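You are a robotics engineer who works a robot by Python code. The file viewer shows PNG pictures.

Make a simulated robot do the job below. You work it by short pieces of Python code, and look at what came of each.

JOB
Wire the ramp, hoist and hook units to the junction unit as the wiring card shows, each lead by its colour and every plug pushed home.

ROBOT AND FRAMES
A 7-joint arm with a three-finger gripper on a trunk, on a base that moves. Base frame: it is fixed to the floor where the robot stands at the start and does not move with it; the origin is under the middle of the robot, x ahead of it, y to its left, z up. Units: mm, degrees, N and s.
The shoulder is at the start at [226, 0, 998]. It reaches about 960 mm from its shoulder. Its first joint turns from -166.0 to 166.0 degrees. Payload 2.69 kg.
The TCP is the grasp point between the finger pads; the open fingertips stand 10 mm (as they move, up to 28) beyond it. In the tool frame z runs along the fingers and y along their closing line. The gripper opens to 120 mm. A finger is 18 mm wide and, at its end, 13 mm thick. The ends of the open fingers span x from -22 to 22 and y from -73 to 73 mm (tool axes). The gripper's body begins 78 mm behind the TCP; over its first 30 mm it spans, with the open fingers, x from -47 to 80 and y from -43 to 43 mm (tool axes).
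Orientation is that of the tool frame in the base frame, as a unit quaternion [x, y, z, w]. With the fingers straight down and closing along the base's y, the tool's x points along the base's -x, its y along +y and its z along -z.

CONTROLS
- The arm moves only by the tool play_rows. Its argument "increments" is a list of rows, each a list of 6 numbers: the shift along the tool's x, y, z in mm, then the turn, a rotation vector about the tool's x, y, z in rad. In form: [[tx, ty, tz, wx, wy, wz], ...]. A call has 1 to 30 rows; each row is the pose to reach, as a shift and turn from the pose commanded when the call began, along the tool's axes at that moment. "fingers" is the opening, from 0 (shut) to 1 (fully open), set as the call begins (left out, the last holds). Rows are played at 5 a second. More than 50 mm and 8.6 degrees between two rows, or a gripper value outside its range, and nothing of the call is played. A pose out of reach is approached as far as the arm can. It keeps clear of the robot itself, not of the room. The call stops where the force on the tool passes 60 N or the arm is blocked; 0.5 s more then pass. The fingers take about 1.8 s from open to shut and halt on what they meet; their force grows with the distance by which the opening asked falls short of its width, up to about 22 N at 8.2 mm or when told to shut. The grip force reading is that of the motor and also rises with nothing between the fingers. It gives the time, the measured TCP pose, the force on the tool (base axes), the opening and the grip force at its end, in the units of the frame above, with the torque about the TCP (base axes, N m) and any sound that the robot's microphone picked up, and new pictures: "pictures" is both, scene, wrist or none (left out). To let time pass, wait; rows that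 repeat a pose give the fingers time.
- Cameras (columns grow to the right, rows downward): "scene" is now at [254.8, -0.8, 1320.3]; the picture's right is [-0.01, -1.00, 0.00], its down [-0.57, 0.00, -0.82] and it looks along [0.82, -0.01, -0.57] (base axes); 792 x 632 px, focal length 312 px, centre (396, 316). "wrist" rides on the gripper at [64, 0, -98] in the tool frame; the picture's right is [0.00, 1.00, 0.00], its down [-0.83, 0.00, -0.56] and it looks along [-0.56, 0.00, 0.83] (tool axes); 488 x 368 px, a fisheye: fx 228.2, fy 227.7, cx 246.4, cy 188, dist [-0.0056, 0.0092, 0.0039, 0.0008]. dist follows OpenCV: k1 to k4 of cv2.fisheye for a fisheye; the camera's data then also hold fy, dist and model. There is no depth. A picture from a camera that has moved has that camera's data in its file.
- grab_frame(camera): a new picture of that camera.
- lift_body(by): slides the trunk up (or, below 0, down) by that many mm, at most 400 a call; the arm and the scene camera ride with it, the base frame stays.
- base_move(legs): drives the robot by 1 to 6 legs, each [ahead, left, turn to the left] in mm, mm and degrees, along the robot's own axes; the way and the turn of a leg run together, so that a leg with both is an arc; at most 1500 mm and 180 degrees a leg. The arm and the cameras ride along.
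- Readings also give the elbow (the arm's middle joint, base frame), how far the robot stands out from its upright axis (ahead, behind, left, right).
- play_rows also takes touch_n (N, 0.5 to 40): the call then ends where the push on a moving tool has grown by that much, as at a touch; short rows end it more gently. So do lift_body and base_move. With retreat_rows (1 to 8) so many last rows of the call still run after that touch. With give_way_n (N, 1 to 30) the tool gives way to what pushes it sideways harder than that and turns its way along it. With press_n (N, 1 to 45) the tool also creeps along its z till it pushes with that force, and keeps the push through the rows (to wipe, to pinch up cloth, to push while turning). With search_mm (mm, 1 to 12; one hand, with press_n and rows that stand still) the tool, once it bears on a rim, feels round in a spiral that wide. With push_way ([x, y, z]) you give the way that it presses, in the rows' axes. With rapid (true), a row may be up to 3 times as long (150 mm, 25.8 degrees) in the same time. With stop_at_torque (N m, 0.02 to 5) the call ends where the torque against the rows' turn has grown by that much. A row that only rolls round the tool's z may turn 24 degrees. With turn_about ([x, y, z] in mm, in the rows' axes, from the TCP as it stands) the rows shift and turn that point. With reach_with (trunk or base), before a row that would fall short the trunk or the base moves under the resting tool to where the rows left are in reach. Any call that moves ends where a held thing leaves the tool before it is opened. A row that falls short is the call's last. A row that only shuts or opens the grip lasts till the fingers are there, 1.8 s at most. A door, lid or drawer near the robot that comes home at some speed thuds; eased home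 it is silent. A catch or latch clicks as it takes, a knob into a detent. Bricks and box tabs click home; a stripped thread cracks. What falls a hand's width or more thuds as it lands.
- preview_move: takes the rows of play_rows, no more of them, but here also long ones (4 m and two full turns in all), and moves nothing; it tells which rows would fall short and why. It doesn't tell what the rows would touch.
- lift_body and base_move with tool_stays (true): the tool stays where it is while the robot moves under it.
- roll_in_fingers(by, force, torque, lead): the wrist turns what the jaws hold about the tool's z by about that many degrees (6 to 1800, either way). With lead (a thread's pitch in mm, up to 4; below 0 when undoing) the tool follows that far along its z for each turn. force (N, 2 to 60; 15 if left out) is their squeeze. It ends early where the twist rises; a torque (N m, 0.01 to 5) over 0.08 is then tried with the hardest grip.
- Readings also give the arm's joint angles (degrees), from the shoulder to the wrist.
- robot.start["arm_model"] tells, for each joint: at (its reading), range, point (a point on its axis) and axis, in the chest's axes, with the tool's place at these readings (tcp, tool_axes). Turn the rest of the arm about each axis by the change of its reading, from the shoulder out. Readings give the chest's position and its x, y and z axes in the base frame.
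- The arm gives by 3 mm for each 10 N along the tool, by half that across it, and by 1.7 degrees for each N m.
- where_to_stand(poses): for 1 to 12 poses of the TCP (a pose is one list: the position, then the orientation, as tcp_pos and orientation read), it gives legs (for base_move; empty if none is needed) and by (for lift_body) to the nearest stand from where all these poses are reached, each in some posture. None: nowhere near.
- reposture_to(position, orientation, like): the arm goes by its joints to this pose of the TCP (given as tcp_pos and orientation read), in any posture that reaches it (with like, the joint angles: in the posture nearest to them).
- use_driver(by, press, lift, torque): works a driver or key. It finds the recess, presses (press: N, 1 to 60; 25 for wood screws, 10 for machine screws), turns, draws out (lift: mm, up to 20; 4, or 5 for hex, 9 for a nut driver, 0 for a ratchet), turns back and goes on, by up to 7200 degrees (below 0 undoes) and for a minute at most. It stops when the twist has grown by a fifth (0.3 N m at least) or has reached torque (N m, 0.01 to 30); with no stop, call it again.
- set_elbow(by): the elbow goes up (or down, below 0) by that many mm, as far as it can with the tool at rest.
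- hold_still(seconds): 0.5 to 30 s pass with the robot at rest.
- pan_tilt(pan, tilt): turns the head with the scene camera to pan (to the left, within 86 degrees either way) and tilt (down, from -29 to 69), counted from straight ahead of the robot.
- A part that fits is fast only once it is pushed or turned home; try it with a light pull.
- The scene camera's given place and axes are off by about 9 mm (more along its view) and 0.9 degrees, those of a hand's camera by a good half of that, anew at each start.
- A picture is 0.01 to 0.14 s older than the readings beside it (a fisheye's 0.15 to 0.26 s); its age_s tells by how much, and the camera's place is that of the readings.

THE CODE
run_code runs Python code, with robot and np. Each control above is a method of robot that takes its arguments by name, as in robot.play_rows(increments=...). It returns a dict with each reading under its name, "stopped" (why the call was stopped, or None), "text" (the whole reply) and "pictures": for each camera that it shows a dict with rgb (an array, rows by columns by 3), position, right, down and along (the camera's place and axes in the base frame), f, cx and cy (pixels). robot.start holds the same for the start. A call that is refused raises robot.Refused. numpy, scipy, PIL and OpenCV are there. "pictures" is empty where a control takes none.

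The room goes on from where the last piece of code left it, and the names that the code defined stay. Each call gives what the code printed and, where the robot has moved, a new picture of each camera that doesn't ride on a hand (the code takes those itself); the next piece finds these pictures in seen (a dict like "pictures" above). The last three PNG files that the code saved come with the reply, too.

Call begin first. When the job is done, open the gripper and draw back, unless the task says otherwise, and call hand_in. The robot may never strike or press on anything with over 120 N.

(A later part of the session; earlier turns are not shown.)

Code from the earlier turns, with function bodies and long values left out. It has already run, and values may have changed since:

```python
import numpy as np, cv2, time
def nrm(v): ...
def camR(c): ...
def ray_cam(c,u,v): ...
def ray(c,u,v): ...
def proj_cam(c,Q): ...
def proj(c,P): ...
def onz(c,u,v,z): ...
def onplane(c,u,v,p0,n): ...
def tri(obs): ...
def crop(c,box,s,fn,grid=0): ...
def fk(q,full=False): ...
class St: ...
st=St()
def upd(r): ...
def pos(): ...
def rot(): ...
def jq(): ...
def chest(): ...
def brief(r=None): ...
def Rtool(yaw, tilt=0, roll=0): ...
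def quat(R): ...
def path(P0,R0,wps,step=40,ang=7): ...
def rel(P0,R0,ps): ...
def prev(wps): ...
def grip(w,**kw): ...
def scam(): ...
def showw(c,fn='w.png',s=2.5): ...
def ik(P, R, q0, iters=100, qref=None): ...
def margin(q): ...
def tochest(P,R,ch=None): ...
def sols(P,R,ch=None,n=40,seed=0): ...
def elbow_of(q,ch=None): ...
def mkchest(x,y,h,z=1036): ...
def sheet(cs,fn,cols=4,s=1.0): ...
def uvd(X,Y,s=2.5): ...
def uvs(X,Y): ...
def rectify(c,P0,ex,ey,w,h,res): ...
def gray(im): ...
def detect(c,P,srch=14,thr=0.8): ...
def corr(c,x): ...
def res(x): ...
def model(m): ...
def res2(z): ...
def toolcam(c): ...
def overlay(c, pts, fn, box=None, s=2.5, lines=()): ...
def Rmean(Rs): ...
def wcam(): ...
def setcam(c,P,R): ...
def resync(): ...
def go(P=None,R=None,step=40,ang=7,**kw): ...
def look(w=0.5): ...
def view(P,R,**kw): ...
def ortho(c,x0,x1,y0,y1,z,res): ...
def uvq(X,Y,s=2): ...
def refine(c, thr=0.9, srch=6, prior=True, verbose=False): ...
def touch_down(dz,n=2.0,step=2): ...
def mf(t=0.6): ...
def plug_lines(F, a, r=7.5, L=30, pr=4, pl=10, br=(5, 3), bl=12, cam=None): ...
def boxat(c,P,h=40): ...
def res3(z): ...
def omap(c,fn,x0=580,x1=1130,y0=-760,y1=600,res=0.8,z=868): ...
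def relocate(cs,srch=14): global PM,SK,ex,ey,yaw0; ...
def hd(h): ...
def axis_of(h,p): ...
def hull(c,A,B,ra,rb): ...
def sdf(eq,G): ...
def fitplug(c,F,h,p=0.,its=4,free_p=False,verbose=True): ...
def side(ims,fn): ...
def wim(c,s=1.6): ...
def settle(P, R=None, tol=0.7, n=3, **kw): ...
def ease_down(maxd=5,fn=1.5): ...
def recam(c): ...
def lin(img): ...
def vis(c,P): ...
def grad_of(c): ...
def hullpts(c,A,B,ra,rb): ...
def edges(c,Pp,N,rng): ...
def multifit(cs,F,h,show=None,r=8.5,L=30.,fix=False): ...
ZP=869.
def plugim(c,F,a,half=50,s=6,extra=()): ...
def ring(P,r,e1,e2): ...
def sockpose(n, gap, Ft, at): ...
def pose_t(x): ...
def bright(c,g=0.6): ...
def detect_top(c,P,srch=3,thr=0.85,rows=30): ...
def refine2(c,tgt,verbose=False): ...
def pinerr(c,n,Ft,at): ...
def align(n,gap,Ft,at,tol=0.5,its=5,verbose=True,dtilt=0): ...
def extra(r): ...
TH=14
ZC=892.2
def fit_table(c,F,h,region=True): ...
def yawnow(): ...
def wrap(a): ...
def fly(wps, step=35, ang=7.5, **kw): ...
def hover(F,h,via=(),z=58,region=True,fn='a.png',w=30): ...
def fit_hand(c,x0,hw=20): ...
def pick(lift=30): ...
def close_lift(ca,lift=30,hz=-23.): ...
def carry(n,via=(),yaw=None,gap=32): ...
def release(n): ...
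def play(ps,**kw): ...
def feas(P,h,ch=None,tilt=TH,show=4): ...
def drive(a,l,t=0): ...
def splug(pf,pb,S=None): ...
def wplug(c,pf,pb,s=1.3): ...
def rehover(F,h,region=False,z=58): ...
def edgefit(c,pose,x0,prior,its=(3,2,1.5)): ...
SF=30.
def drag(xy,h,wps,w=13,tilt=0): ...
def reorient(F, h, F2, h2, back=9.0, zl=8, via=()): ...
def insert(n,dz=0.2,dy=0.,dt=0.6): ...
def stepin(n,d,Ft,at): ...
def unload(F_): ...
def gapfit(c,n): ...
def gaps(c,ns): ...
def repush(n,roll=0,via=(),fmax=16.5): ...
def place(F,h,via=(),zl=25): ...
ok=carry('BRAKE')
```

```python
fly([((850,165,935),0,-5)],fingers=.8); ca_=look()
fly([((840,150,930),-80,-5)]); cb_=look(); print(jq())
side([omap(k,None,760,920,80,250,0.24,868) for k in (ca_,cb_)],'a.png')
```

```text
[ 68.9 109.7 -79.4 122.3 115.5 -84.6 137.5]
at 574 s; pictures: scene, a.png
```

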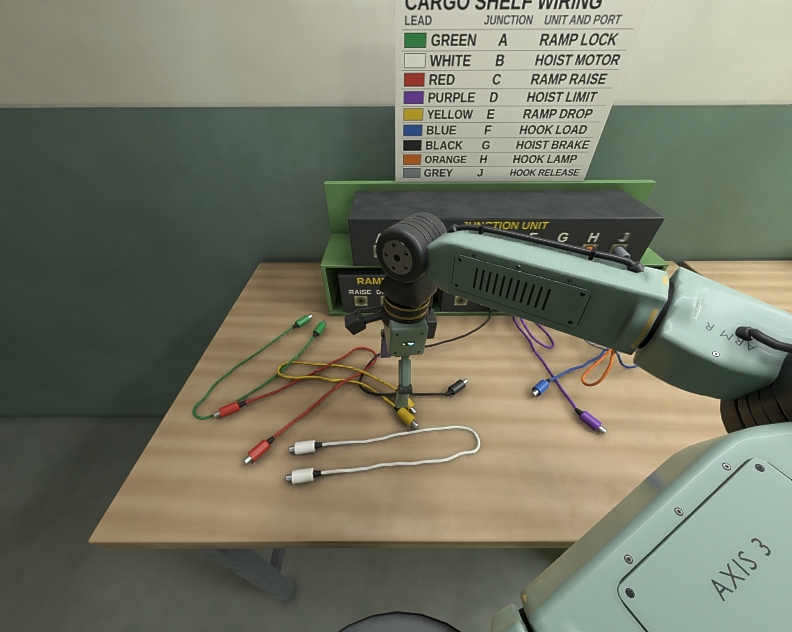

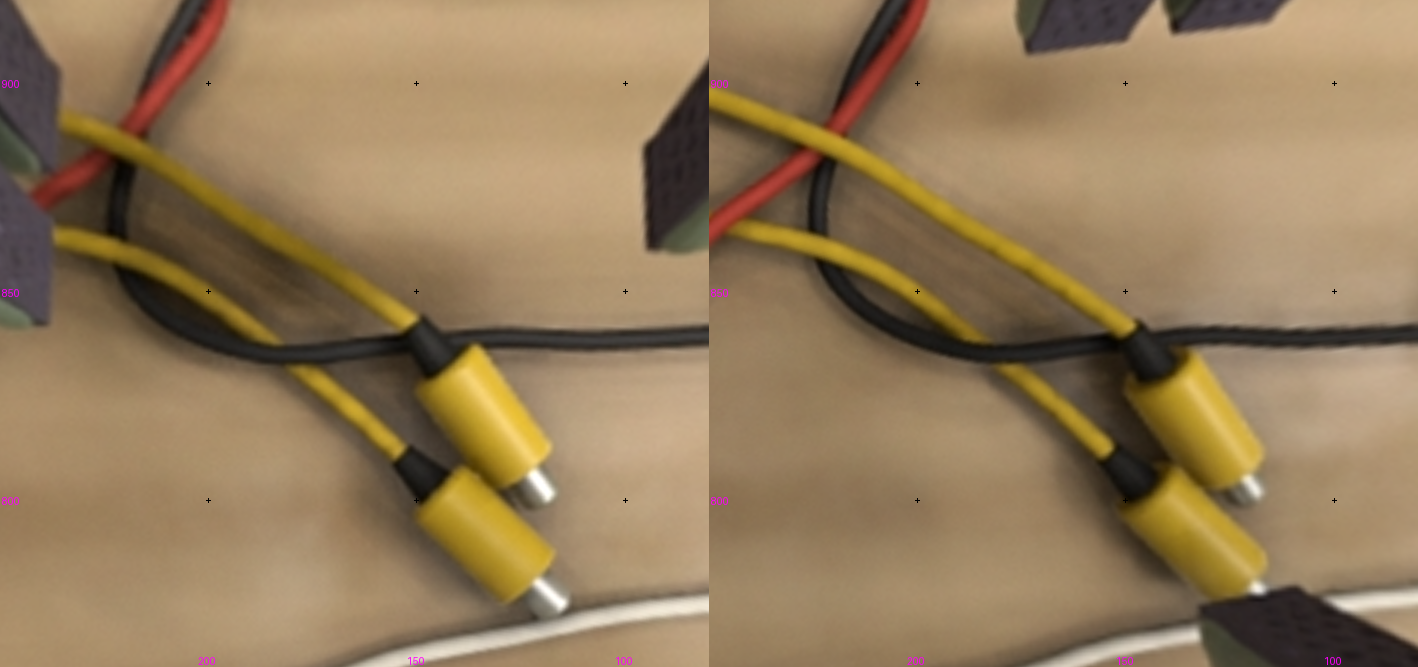

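```python
Pg=np.array([864,184.5,0]); hc=57.5
fly([(Pg+[0,0,940],hc,0),(Pg+[0,0,915],hc,0)],fingers=11/120); c=settle(Pg+[0,0,906],n=2)
im0=overlay(bright(c,.8),[np.array([864,184.5,871.])+k*hd(hc) for k in(-20,0,20)],None,(170,110,320,290),3)
go(st.cmd[0]+[0,0,893.5-c['tcp'][2]],step=3); print(mf()); c=wcam()
im1=overlay(bright(c,.8),[],None,(170,110,320,290),3)
side([im0,im1],'a.png')
```

```text
[ 0.23 -0.02  0.24]
at 584 s; pictures: scene, a.png
```

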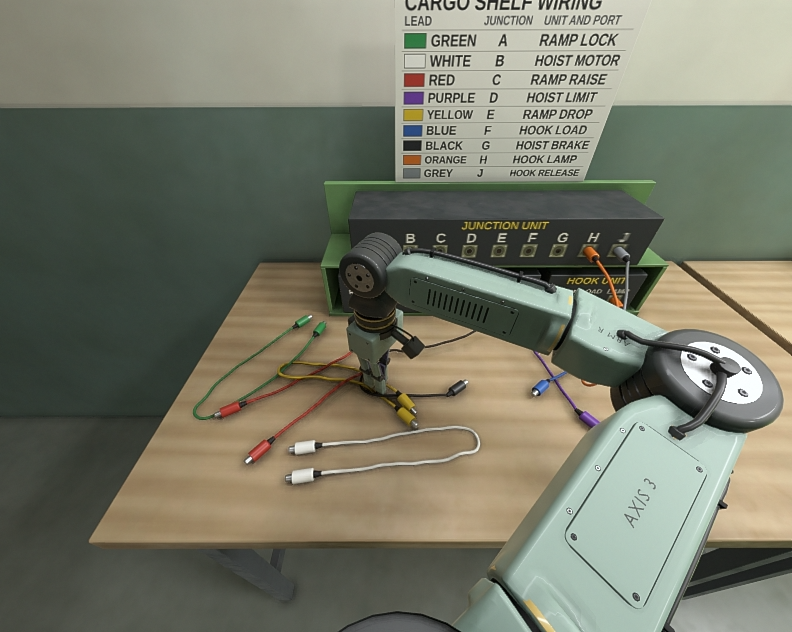

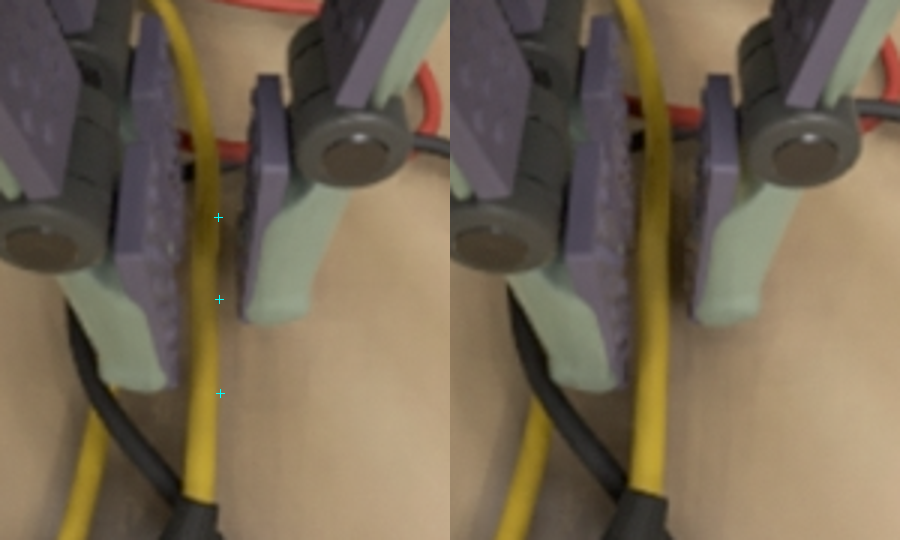

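```python
grip(0); grip(0); print(st.r['grip_width'])
if 2<st.r['grip_width']<7:
    fly([((868,184,935),60,0),((895,160,945),85,0),((900,152,938),88,0)],step=10,ang=4); c=look(); print(st.r['grip_width'],st.r['mean force'])
    im0=wim(c,1.2)
    fly([((900,165,922),88,0),((900,180,905),88,0),((900,190,895),88,0)],step=6,ang=4); c=look(); print(st.r['grip_width'],st.r['mean force'])
    side([im0,wim(c,1.2)],'a.png')
```

```text
3.9
3.9 [-0.45, 0.34, -0.45]
3.9 [0.17, -1.18, -0.01]
at 592 s; pictures: scene, a.png
```

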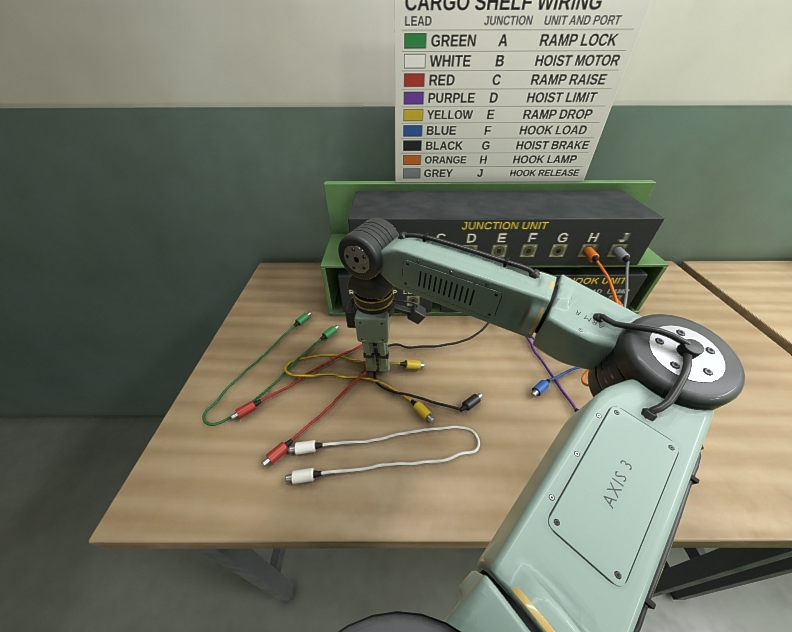

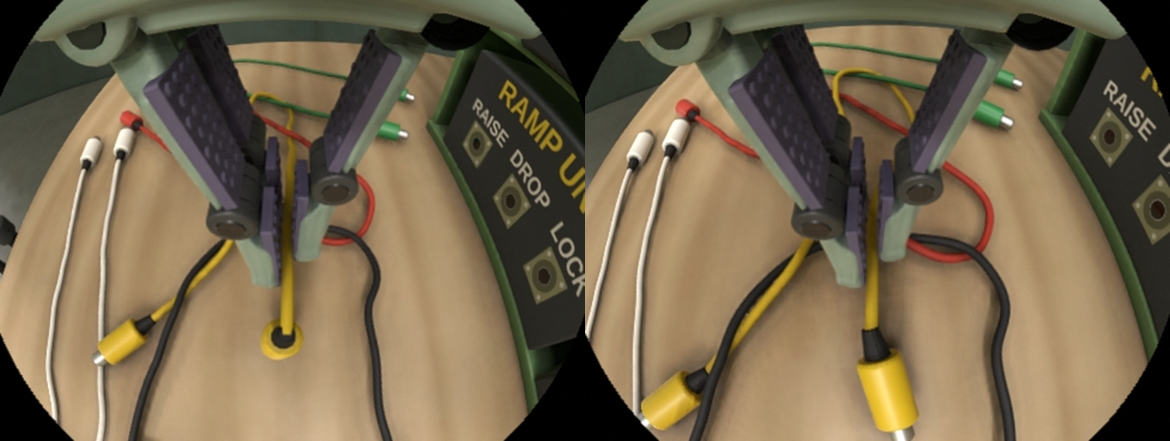

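```python
st.yaw=88; Fy,hy=wplug(c,(1891-1000-585+585,410),(876,362),1.2) if False else wplug(c,(891-585,418),(879-585,372),1.2)
grip(14); go(st.cmd[0]+[0,0,45],step=12)
fly([((850,200,1010),0,-8)],fingers=1.0); c1=look(); omap(c1,'b.png',680,1070,-30,520,0.55,867)
hy=wrap(hy); hover(Fy,hy)
```

```text
[906.   105.32 869.  ] -78.5
  plug [903.66 107.37 869.  ] h -63.0 dil 0.10 err 0.14
  q [ 55.5 110.6 -85.  113.3 101.7 -97.2 139.3] elb [686.8, -106.6, 1165.2]
at 600 s; pictures: scene, b.png, a.png
```

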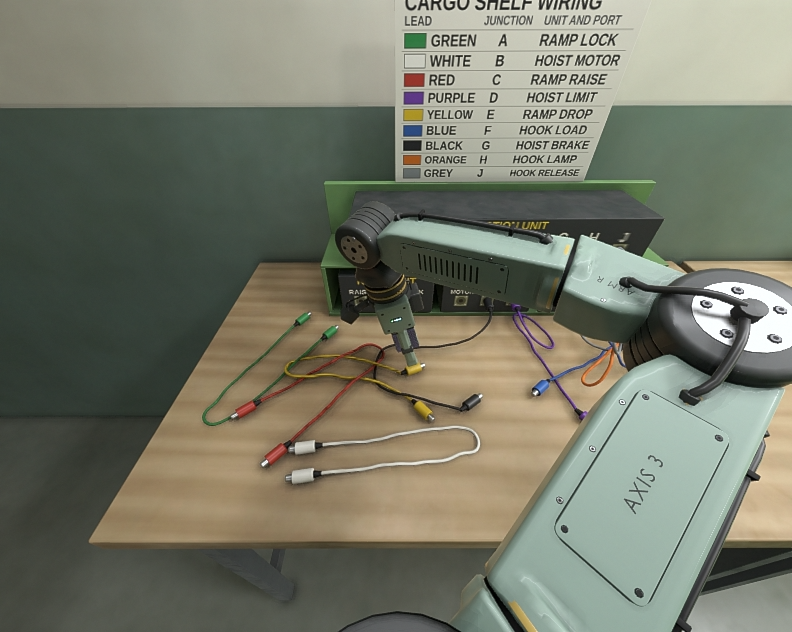

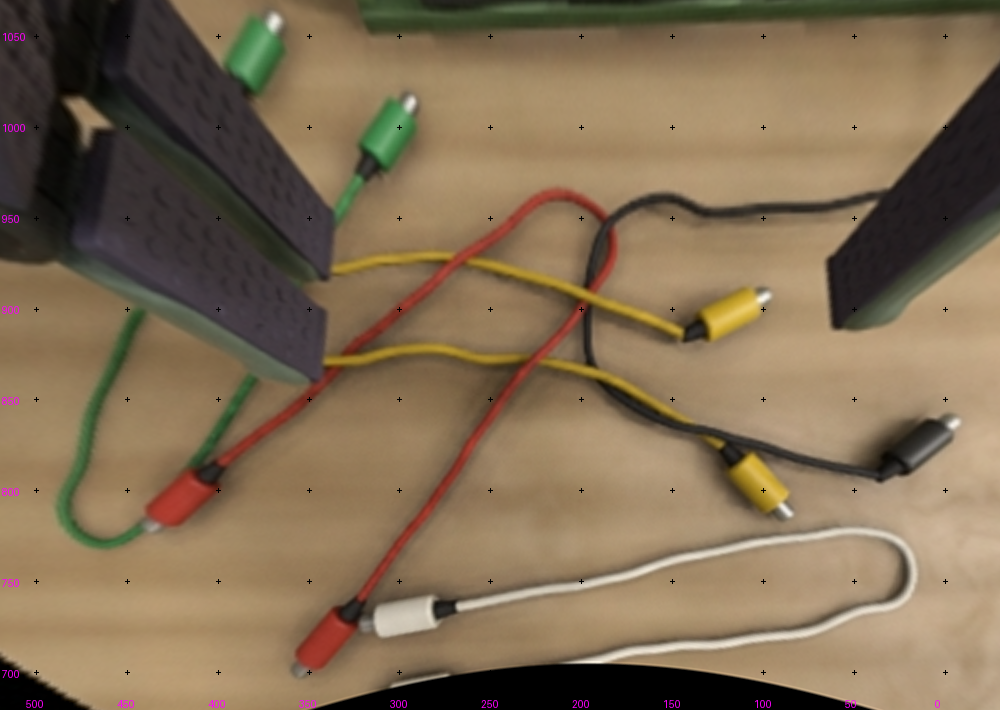

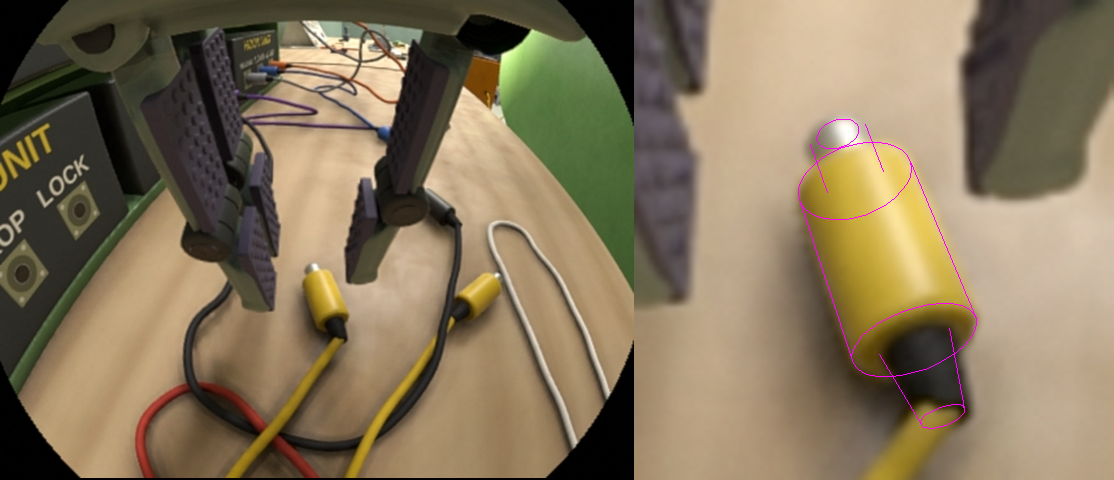

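```python
ok=pick()
if ok: print(carry('DROP',via=[((915,160,950),-30)]))
```

```text
plug [904.41 108.42 869.  ] h -63.1 dil 0.15 err 0.25
  contact [ 1.56 -1.34  3.74] z 892.6
  before [ 28.17   0.4  -23.     0.16  -0.     0.03]
  width 17.4 17.4 F [0.25, -0.06, -0.35]
  in hand [ 28.51   0.88 -23.     0.03  -0.    -0.03] err 0.27
  F [-0.14, 0.14, 0.07] w 17.4 q [ 50.5 101.2 -80.8 102.1  91.4 -88.3  54. ] elb [716.6, -101.3, 1115.8]
  in hand [ 29.52   0.61 -23.    -0.42  -0.    -0.09] err 0.29
True
at 615 s; pictures: scene, a.png, b.png
```

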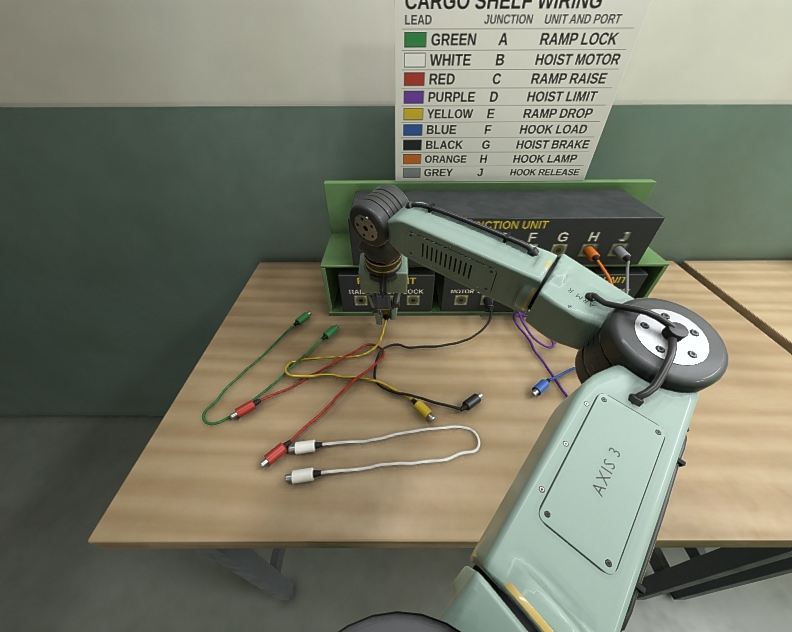

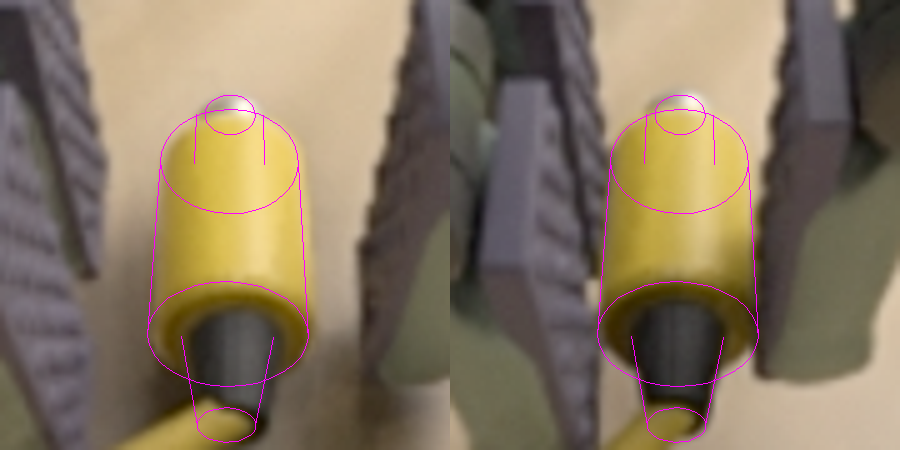

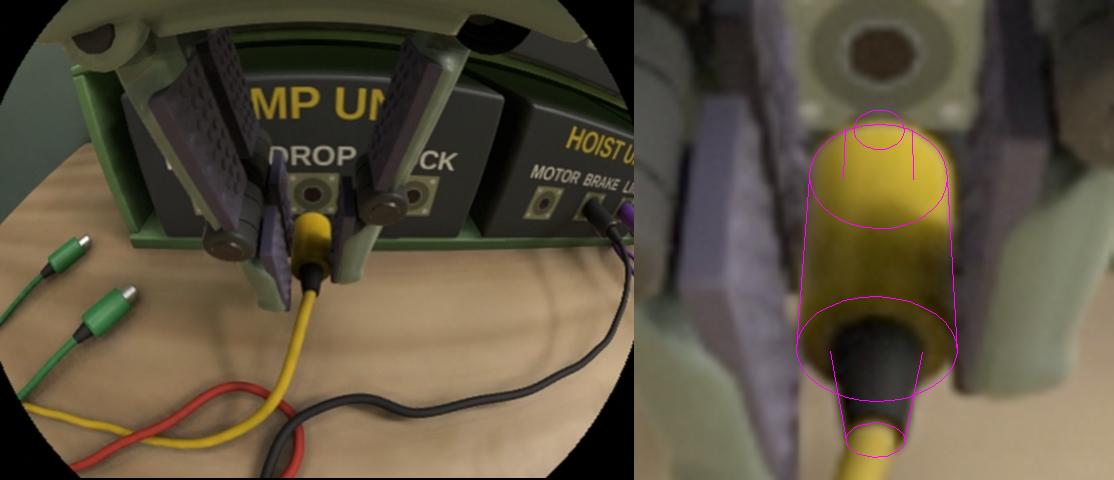

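```python
st.x[0]=29.3; st.x[4]=-1.5; st.x[1]=.7
if insert('DROP'):
    release('DROP')
    hover((1007,299),-29,via=[((950,260,1000),-10)])
```

```text
depth/force: -0.3/-0 0.8/2 2.4/5 4.5/7 4.7/10 6.3/12 8.4/10* 9.2/10 10.0/13 9.8/17 | last [9.8  0.34 0.08] [-16.9   -1.43   1.97]
  plug [1004.13  298.35  869.  ] h -24.8 dil -0.39 err 0.21
  q [ 29.8 107.9 -88.3  97.   94.3 -91.6  99. ] elb [777.6, 14.8, 1148.7]
at 635 s; pictures: scene, b.png, a.png
```

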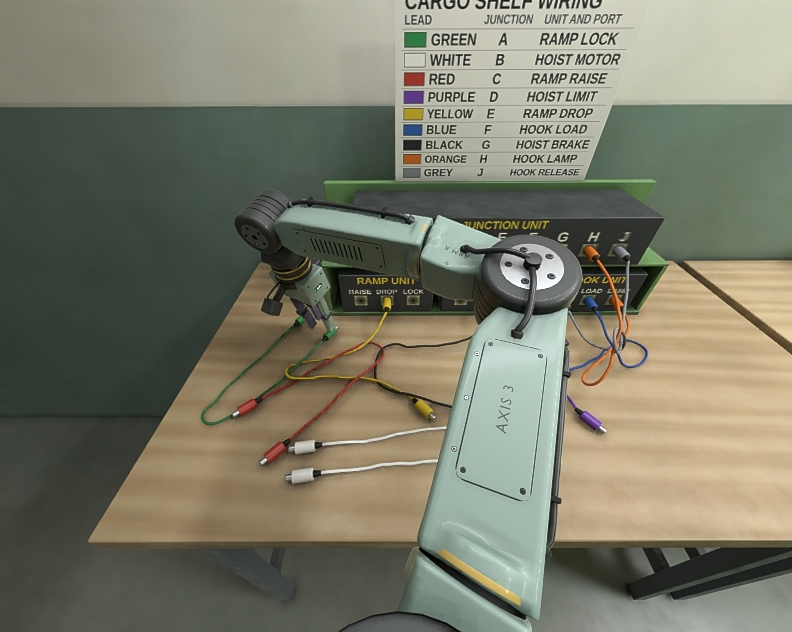

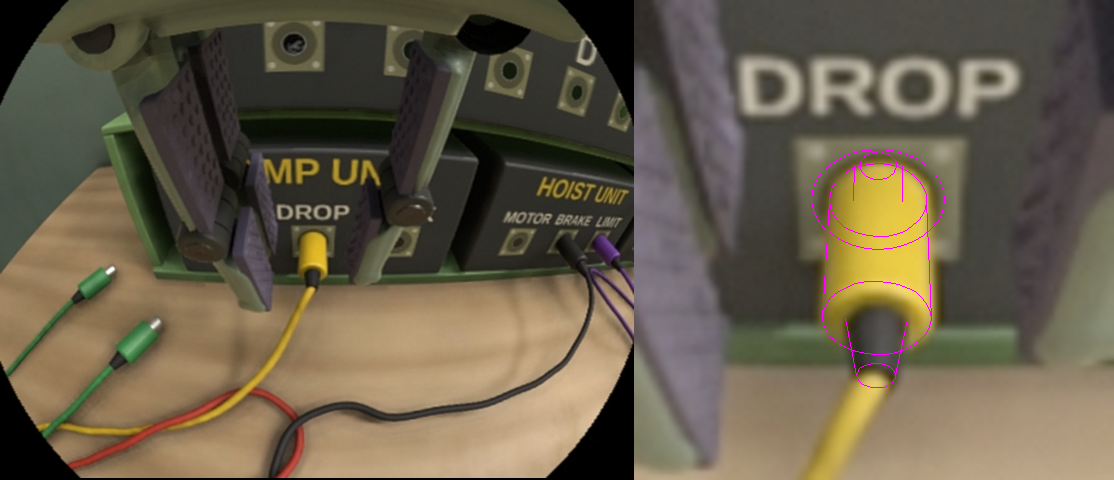

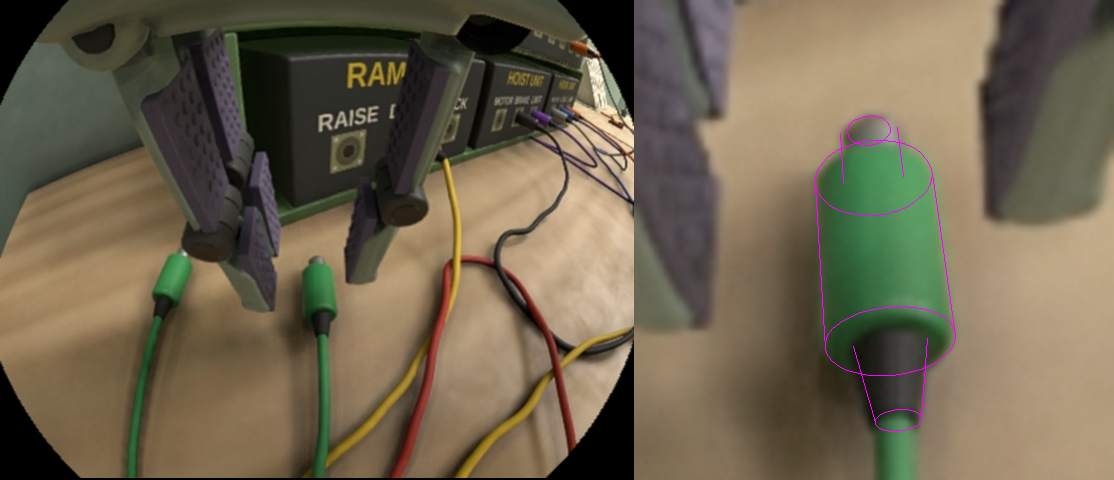

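```python
ok=pick()
if ok:
    print(carry('LOCK',via=[((955,280,965),-30),((955,140,965),-15)]))
```

```text
plug [1004.11  297.78  869.  ] h -25.7 dil -0.25 err 0.26
  contact [0.45 0.33 2.07] z 892.0
  before [ 28.64  -0.73 -23.     0.19  -0.    -0.37]
  width 18.0 18.0 F [0.07, -0.04, -0.29]
  in hand [ 29.77   0.85 -23.    -0.3   -0.    -0.19] err 0.28
  F [0.02, 0.2, -0.08] w 18.0 q [ 58.  100.3 -80.2 102.4  91.9 -87.6  46.4] elb [686.8, -132.7, 1109.4]
  in hand [ 29.94   0.69 -23.    -0.51  -0.    -0.11] err 0.30
True
at 648 s; pictures: scene, a.png, b.png
```

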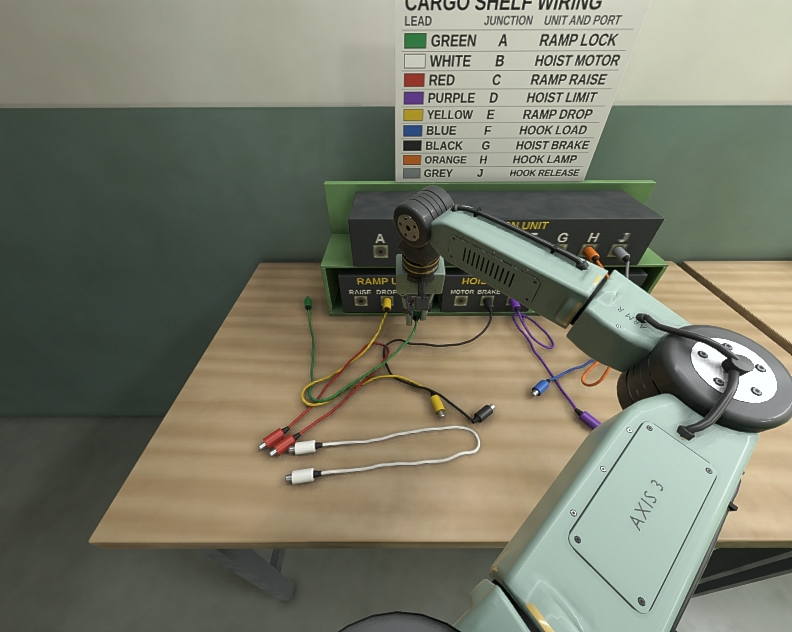

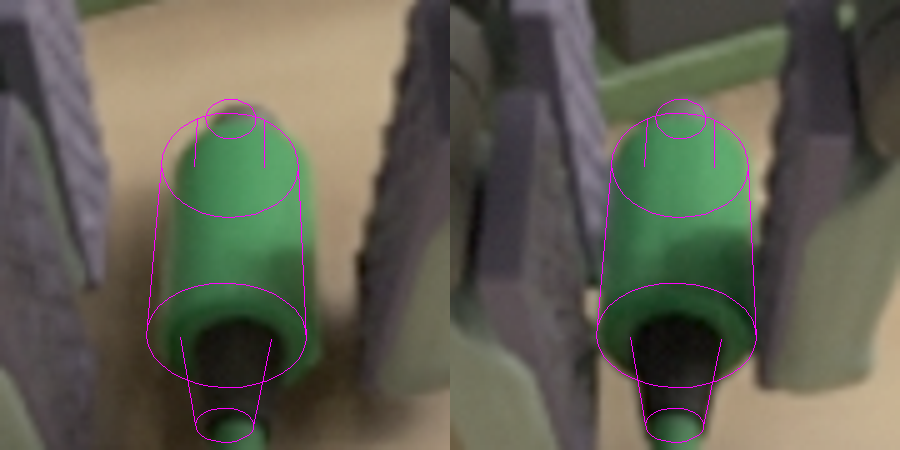

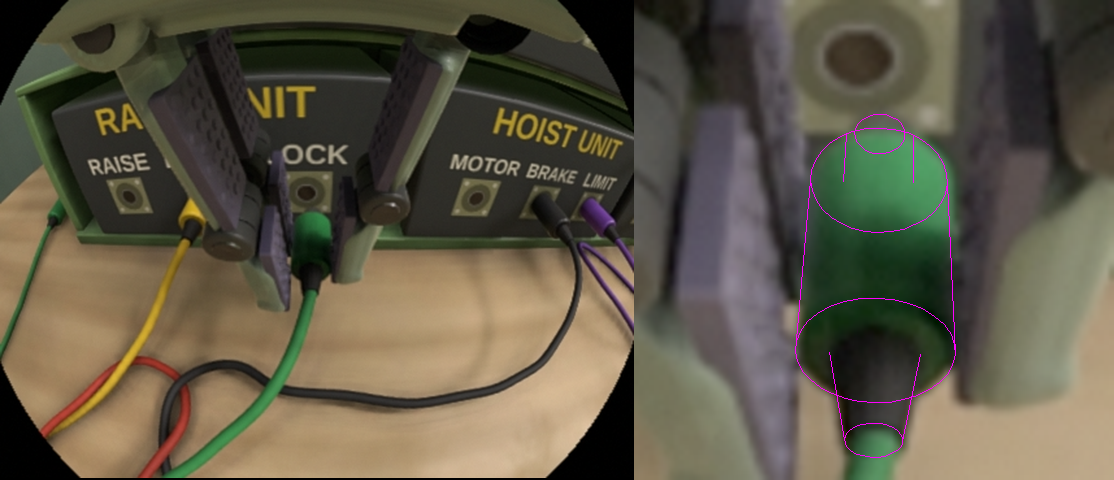

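```python
st.x[0]=29.6
if insert('LOCK'):
    release('LOCK')
    fly([((930,180,1000),0,0),((790,300,1010),0,-5)],fingers=1.0); c1=look()
    fly([((960,400,1040),0,5)]); c2=look()
    side([omap(c1,None,640,1000,130,470,0.45,867),omap(c2,None,800,1160,270,470,0.45,867)],'a.png')
```

```text
depth/force: -0.3/0 1.1/2 2.6/5 4.5/8 5.2/10 6.0/13 9.8/10* 10.1/12 10.2/14 10.4/20 | last [10.37  0.21 -0.11] [-20.22  -0.63  -0.09]
at 671 s; pictures: scene, b.png, a.png
```

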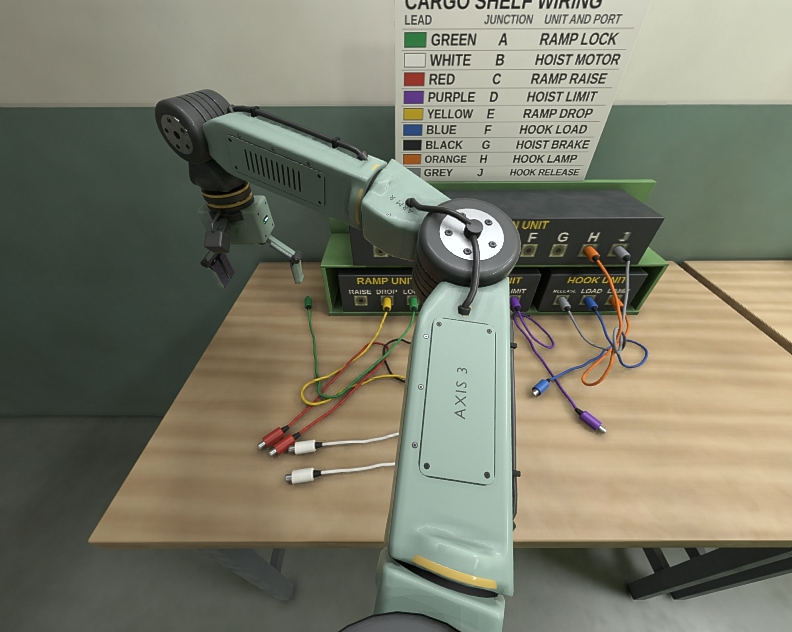

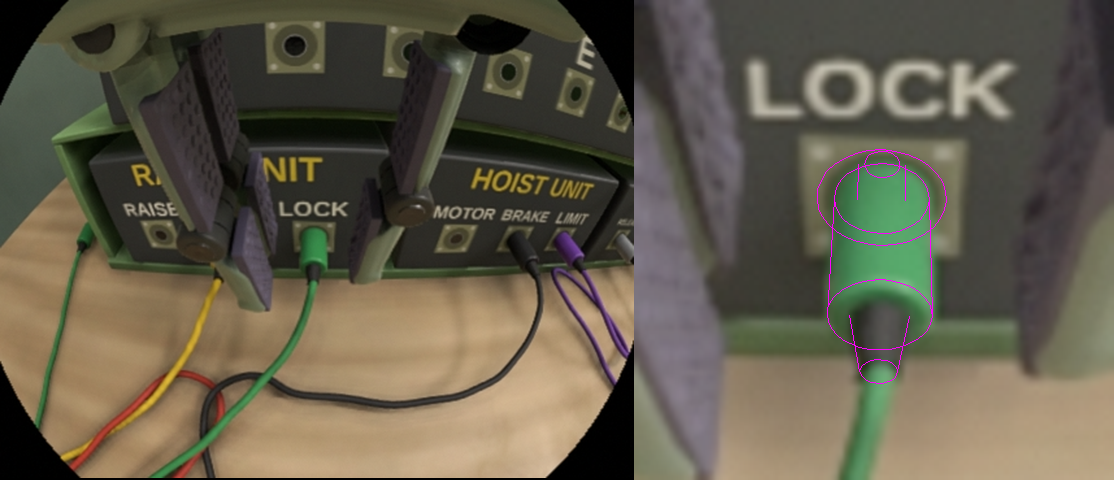

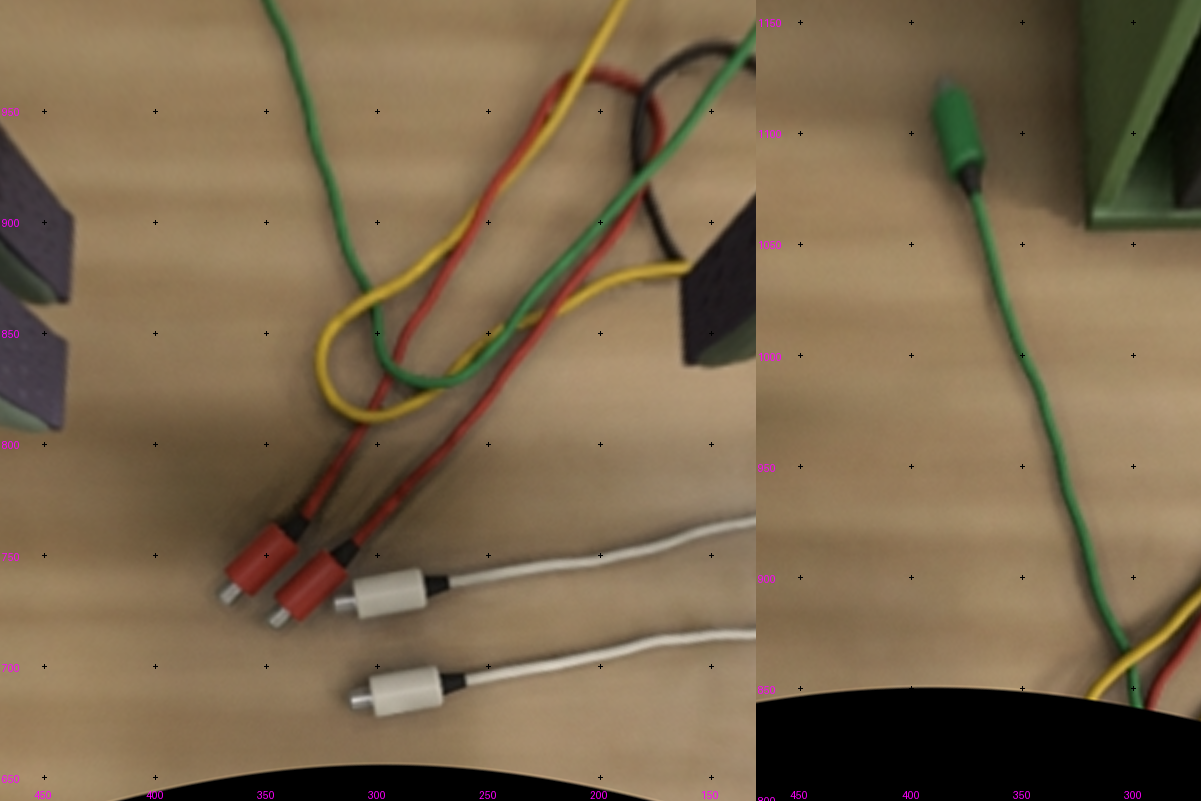

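```python
fly([((880,200,1040),0,0),((830,-40,1020),0,-5)]); c1=look()
omap(c1,'b.png',700,1050,-330,160,0.5,867)
hover((839,-99),140,via=[((840,-60,1000),60)])
```

```text
plug [ 850.44 -106.17  869.  ] h 130.2 dil -0.09 err 0.18
  q [  83.4  103.2  -84.7   92.7  114.7 -102.9 -125. ] elb [546.7, -200.8, 1120.7]
at 680 s; pictures: scene, b.png, a.png
```

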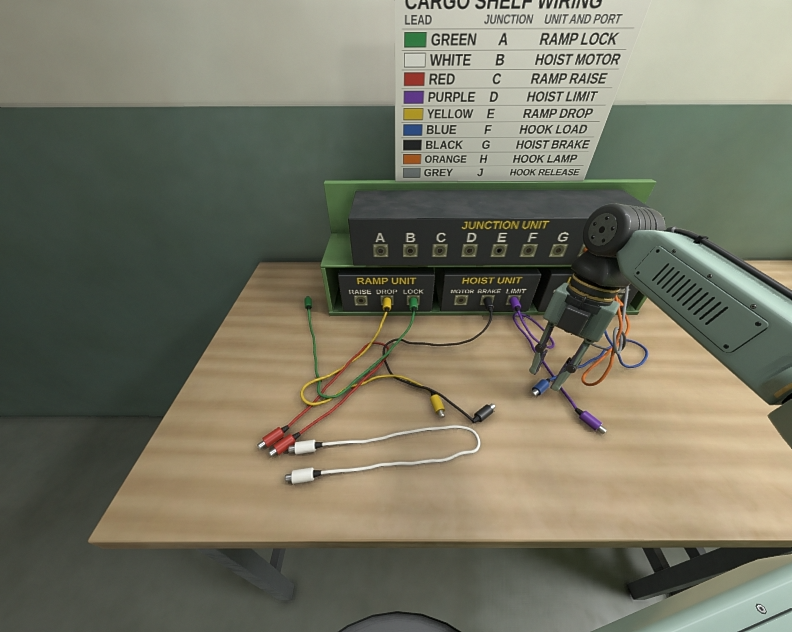

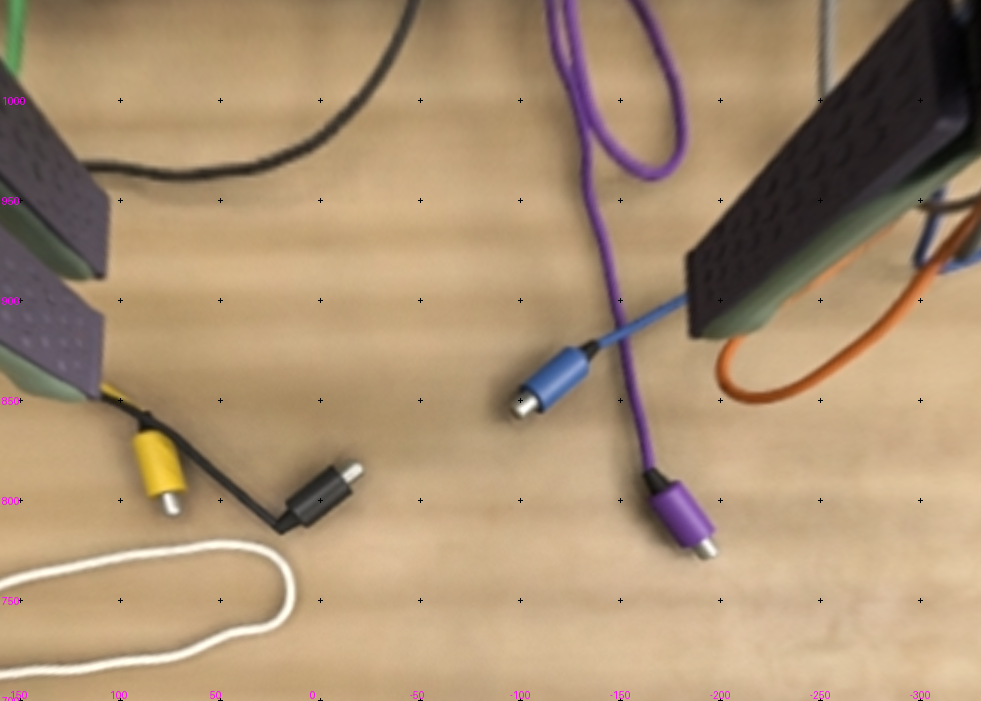

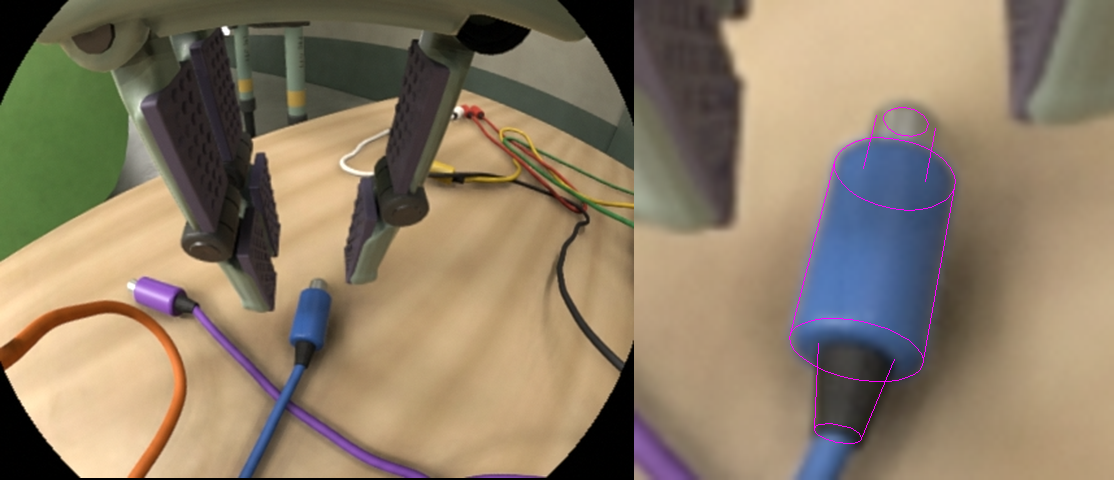

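```python
grip(24)
fly([(st.F-SF*hd(st.h)+[0,0,50],st.h)],step=8,ang=4); c=look(); st.F,st.h,_=fit_table(c,st.F,st.h,False)
ok=pick(); print(ok)
if ok:
    fly([((865,-110,950),110),((870,-90,975),50)],step=12,ang=5); print(mf())
```

```text
plug [ 849.48 -106.47  869.  ] h 130.5 dil -0.26 err 0.10
  plug [ 849.58 -105.55  869.  ] h 130.7 dil -0.53 err 0.22
  contact [-0.11  0.04  1.95] z 895.6
odd contact
False
at 687 s; pictures: scene, a.png
```

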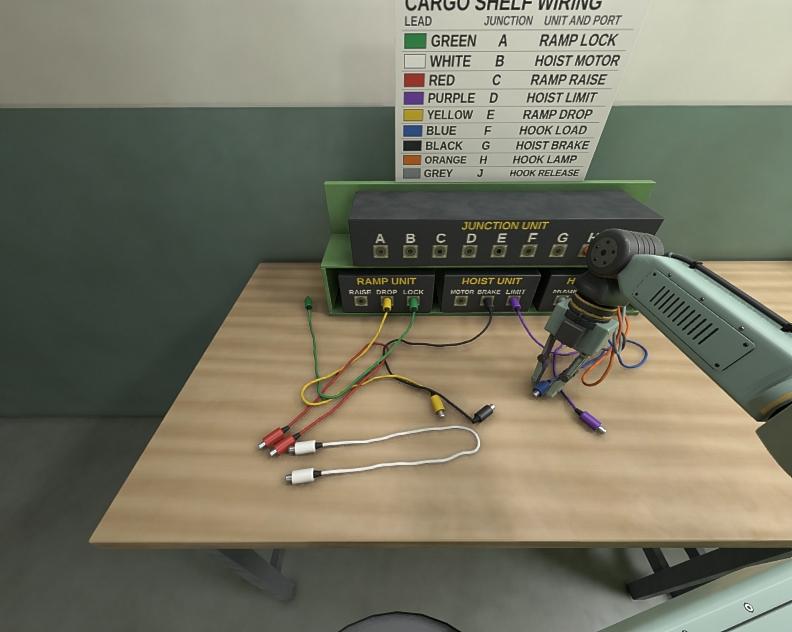

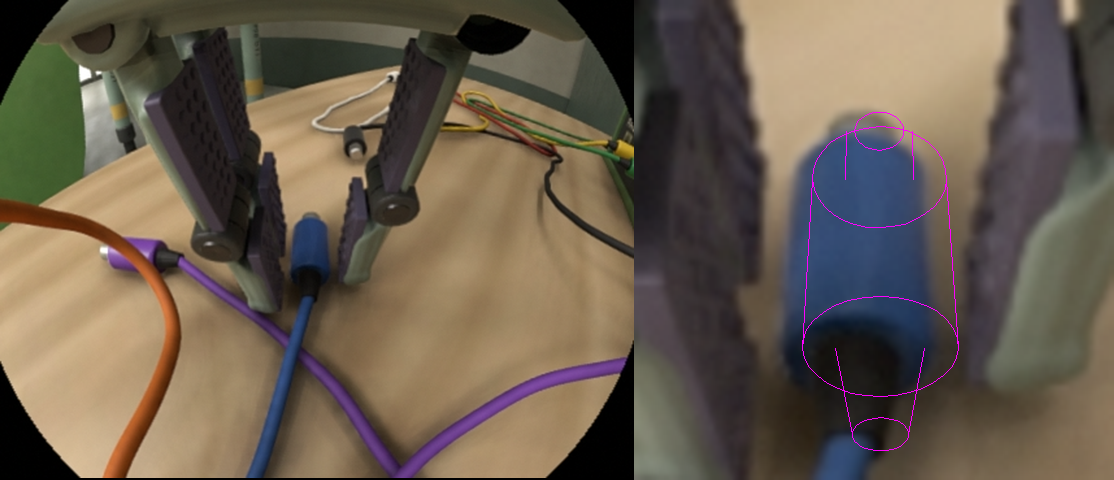

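```python
def finish_pick(lift=30):
    F_=mf(.5); n=0
    while F_[2]<1.5 and n<6:
        go(st.cmd[0]-[0,0,1.2]); F_=mf(.5); n+=1
    ca=wcam(); print('  contact',F_,'z %.1f'%ca['tcp'][2])
    if F_[2]<1.5 or F_[2]>12 or ca['tcp'][2]>ZC+1.8:
        print('odd contact'); side([wim(ca,1.3)],'a.png'); return False
    return close_lift(ca,lift)
def slide_in(fw=7):
    a=hd(st.h); grip(28)
    go(st.cmd[0]+[0,0,4],step=4); go(st.cmd[0]+fw*a,step=4); c=look()
    go(st.cmd[0]+[0,0,ZC+1.3-c['tcp'][2]],step=2.5); print(mf())
    go(st.cmd[0]-(fw+3)*a,step=2.5); c=look(); F,h,_=fit_table(c,st.F,st.h,False); e=F-SF*hd(h)-c['tcp']; e[2]=0; print(e,st.r['mean force'])
    go(st.cmd[0]+e,step=2.5)
slide_in()
ok=finish_pick(); print(ok)
if ok:
    fly([((865,-110,950),110),((870,-90,975),50)],step=12,ang=5); print(mf())
```

```text
[0.18 0.04 0.09]
  plug [ 851.62 -106.6   869.  ] h 119.7 dil -0.25 err 0.20
[-3.92 -1.69  0.  ] [-0.01, 0.29, 0.07]
  contact [-0.05  0.07  2.21] z 892.9
  before [ 28.87  -5.3  -23.    -9.48   0.    -0.2 ]
  width 17.9 17.9 F [0.01, 0.03, -0.11]
  in hand [ 31.22   0.76 -23.    -0.42   0.     0.25] err 0.31
True
[ 0.38 -0.2  -0.03]
at 702 s; pictures: scene, a.png
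```

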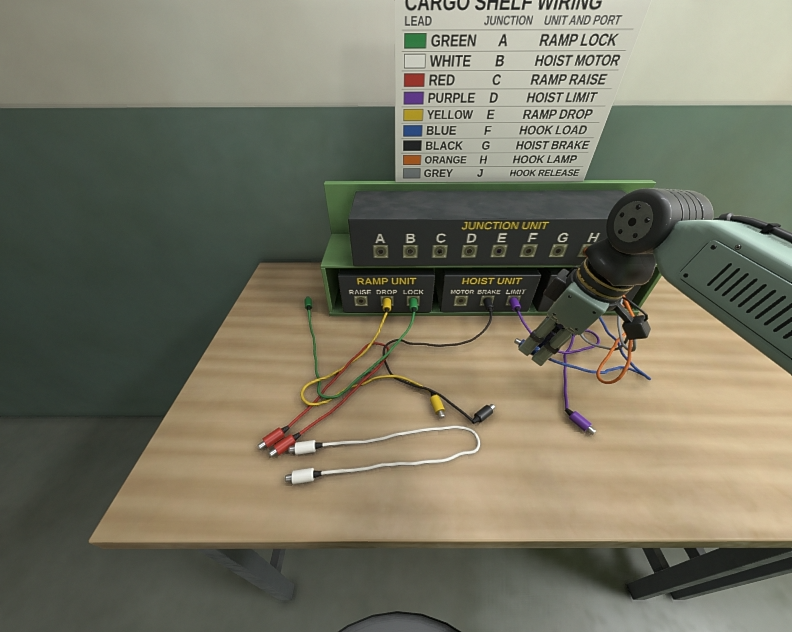

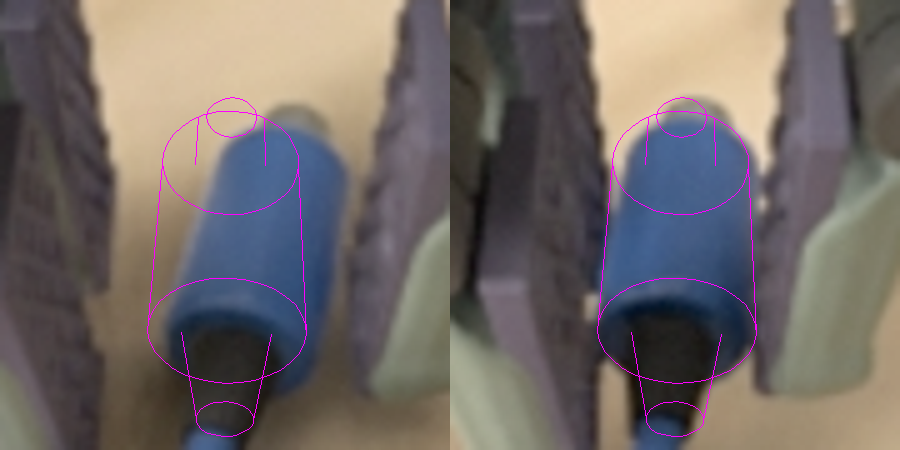

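```python
def fit_free(c,x0):
    x,err=edgefit(toolcam(c),pose_t,x0,lambda x:[(x[2]-x0[2])*20,(x[4]-x0[4])*20,(x[3]-x0[3])*.1],its=(2,1.5,1.2)); print('  free',x,'%.2f'%err); return x
x=fit_free(st.clift,[30.5,0,-23,-4,0,-.3]); st.x=x
print(carry('F',via=[((900,-100,1040),10)])); x2=fit_free(st.ccar,x)
side([plugim(toolcam(bright(k,.7)),*pose_t(x),42,6) for k in (st.clift,st.ccar)],'a.png')
```

```text
free [ 30.    -0.7  -23.    -5.89  -0.    -0.17] 0.20
  F [0.11, 0.13, -0.18] w 17.7 q [ 70.4 110.6 -77.   74.6 105.8 -93.3   4.2] elb [613.5, -158.1, 1171.7]
  in hand [ 30.7    0.5  -23.    -0.9   -0.     0.18] err 0.39
True
  free [ 30.75  -0.28 -23.    -3.29  -0.     0.02] 0.28
at 706 s; pictures: scene, b.png, a.png
```

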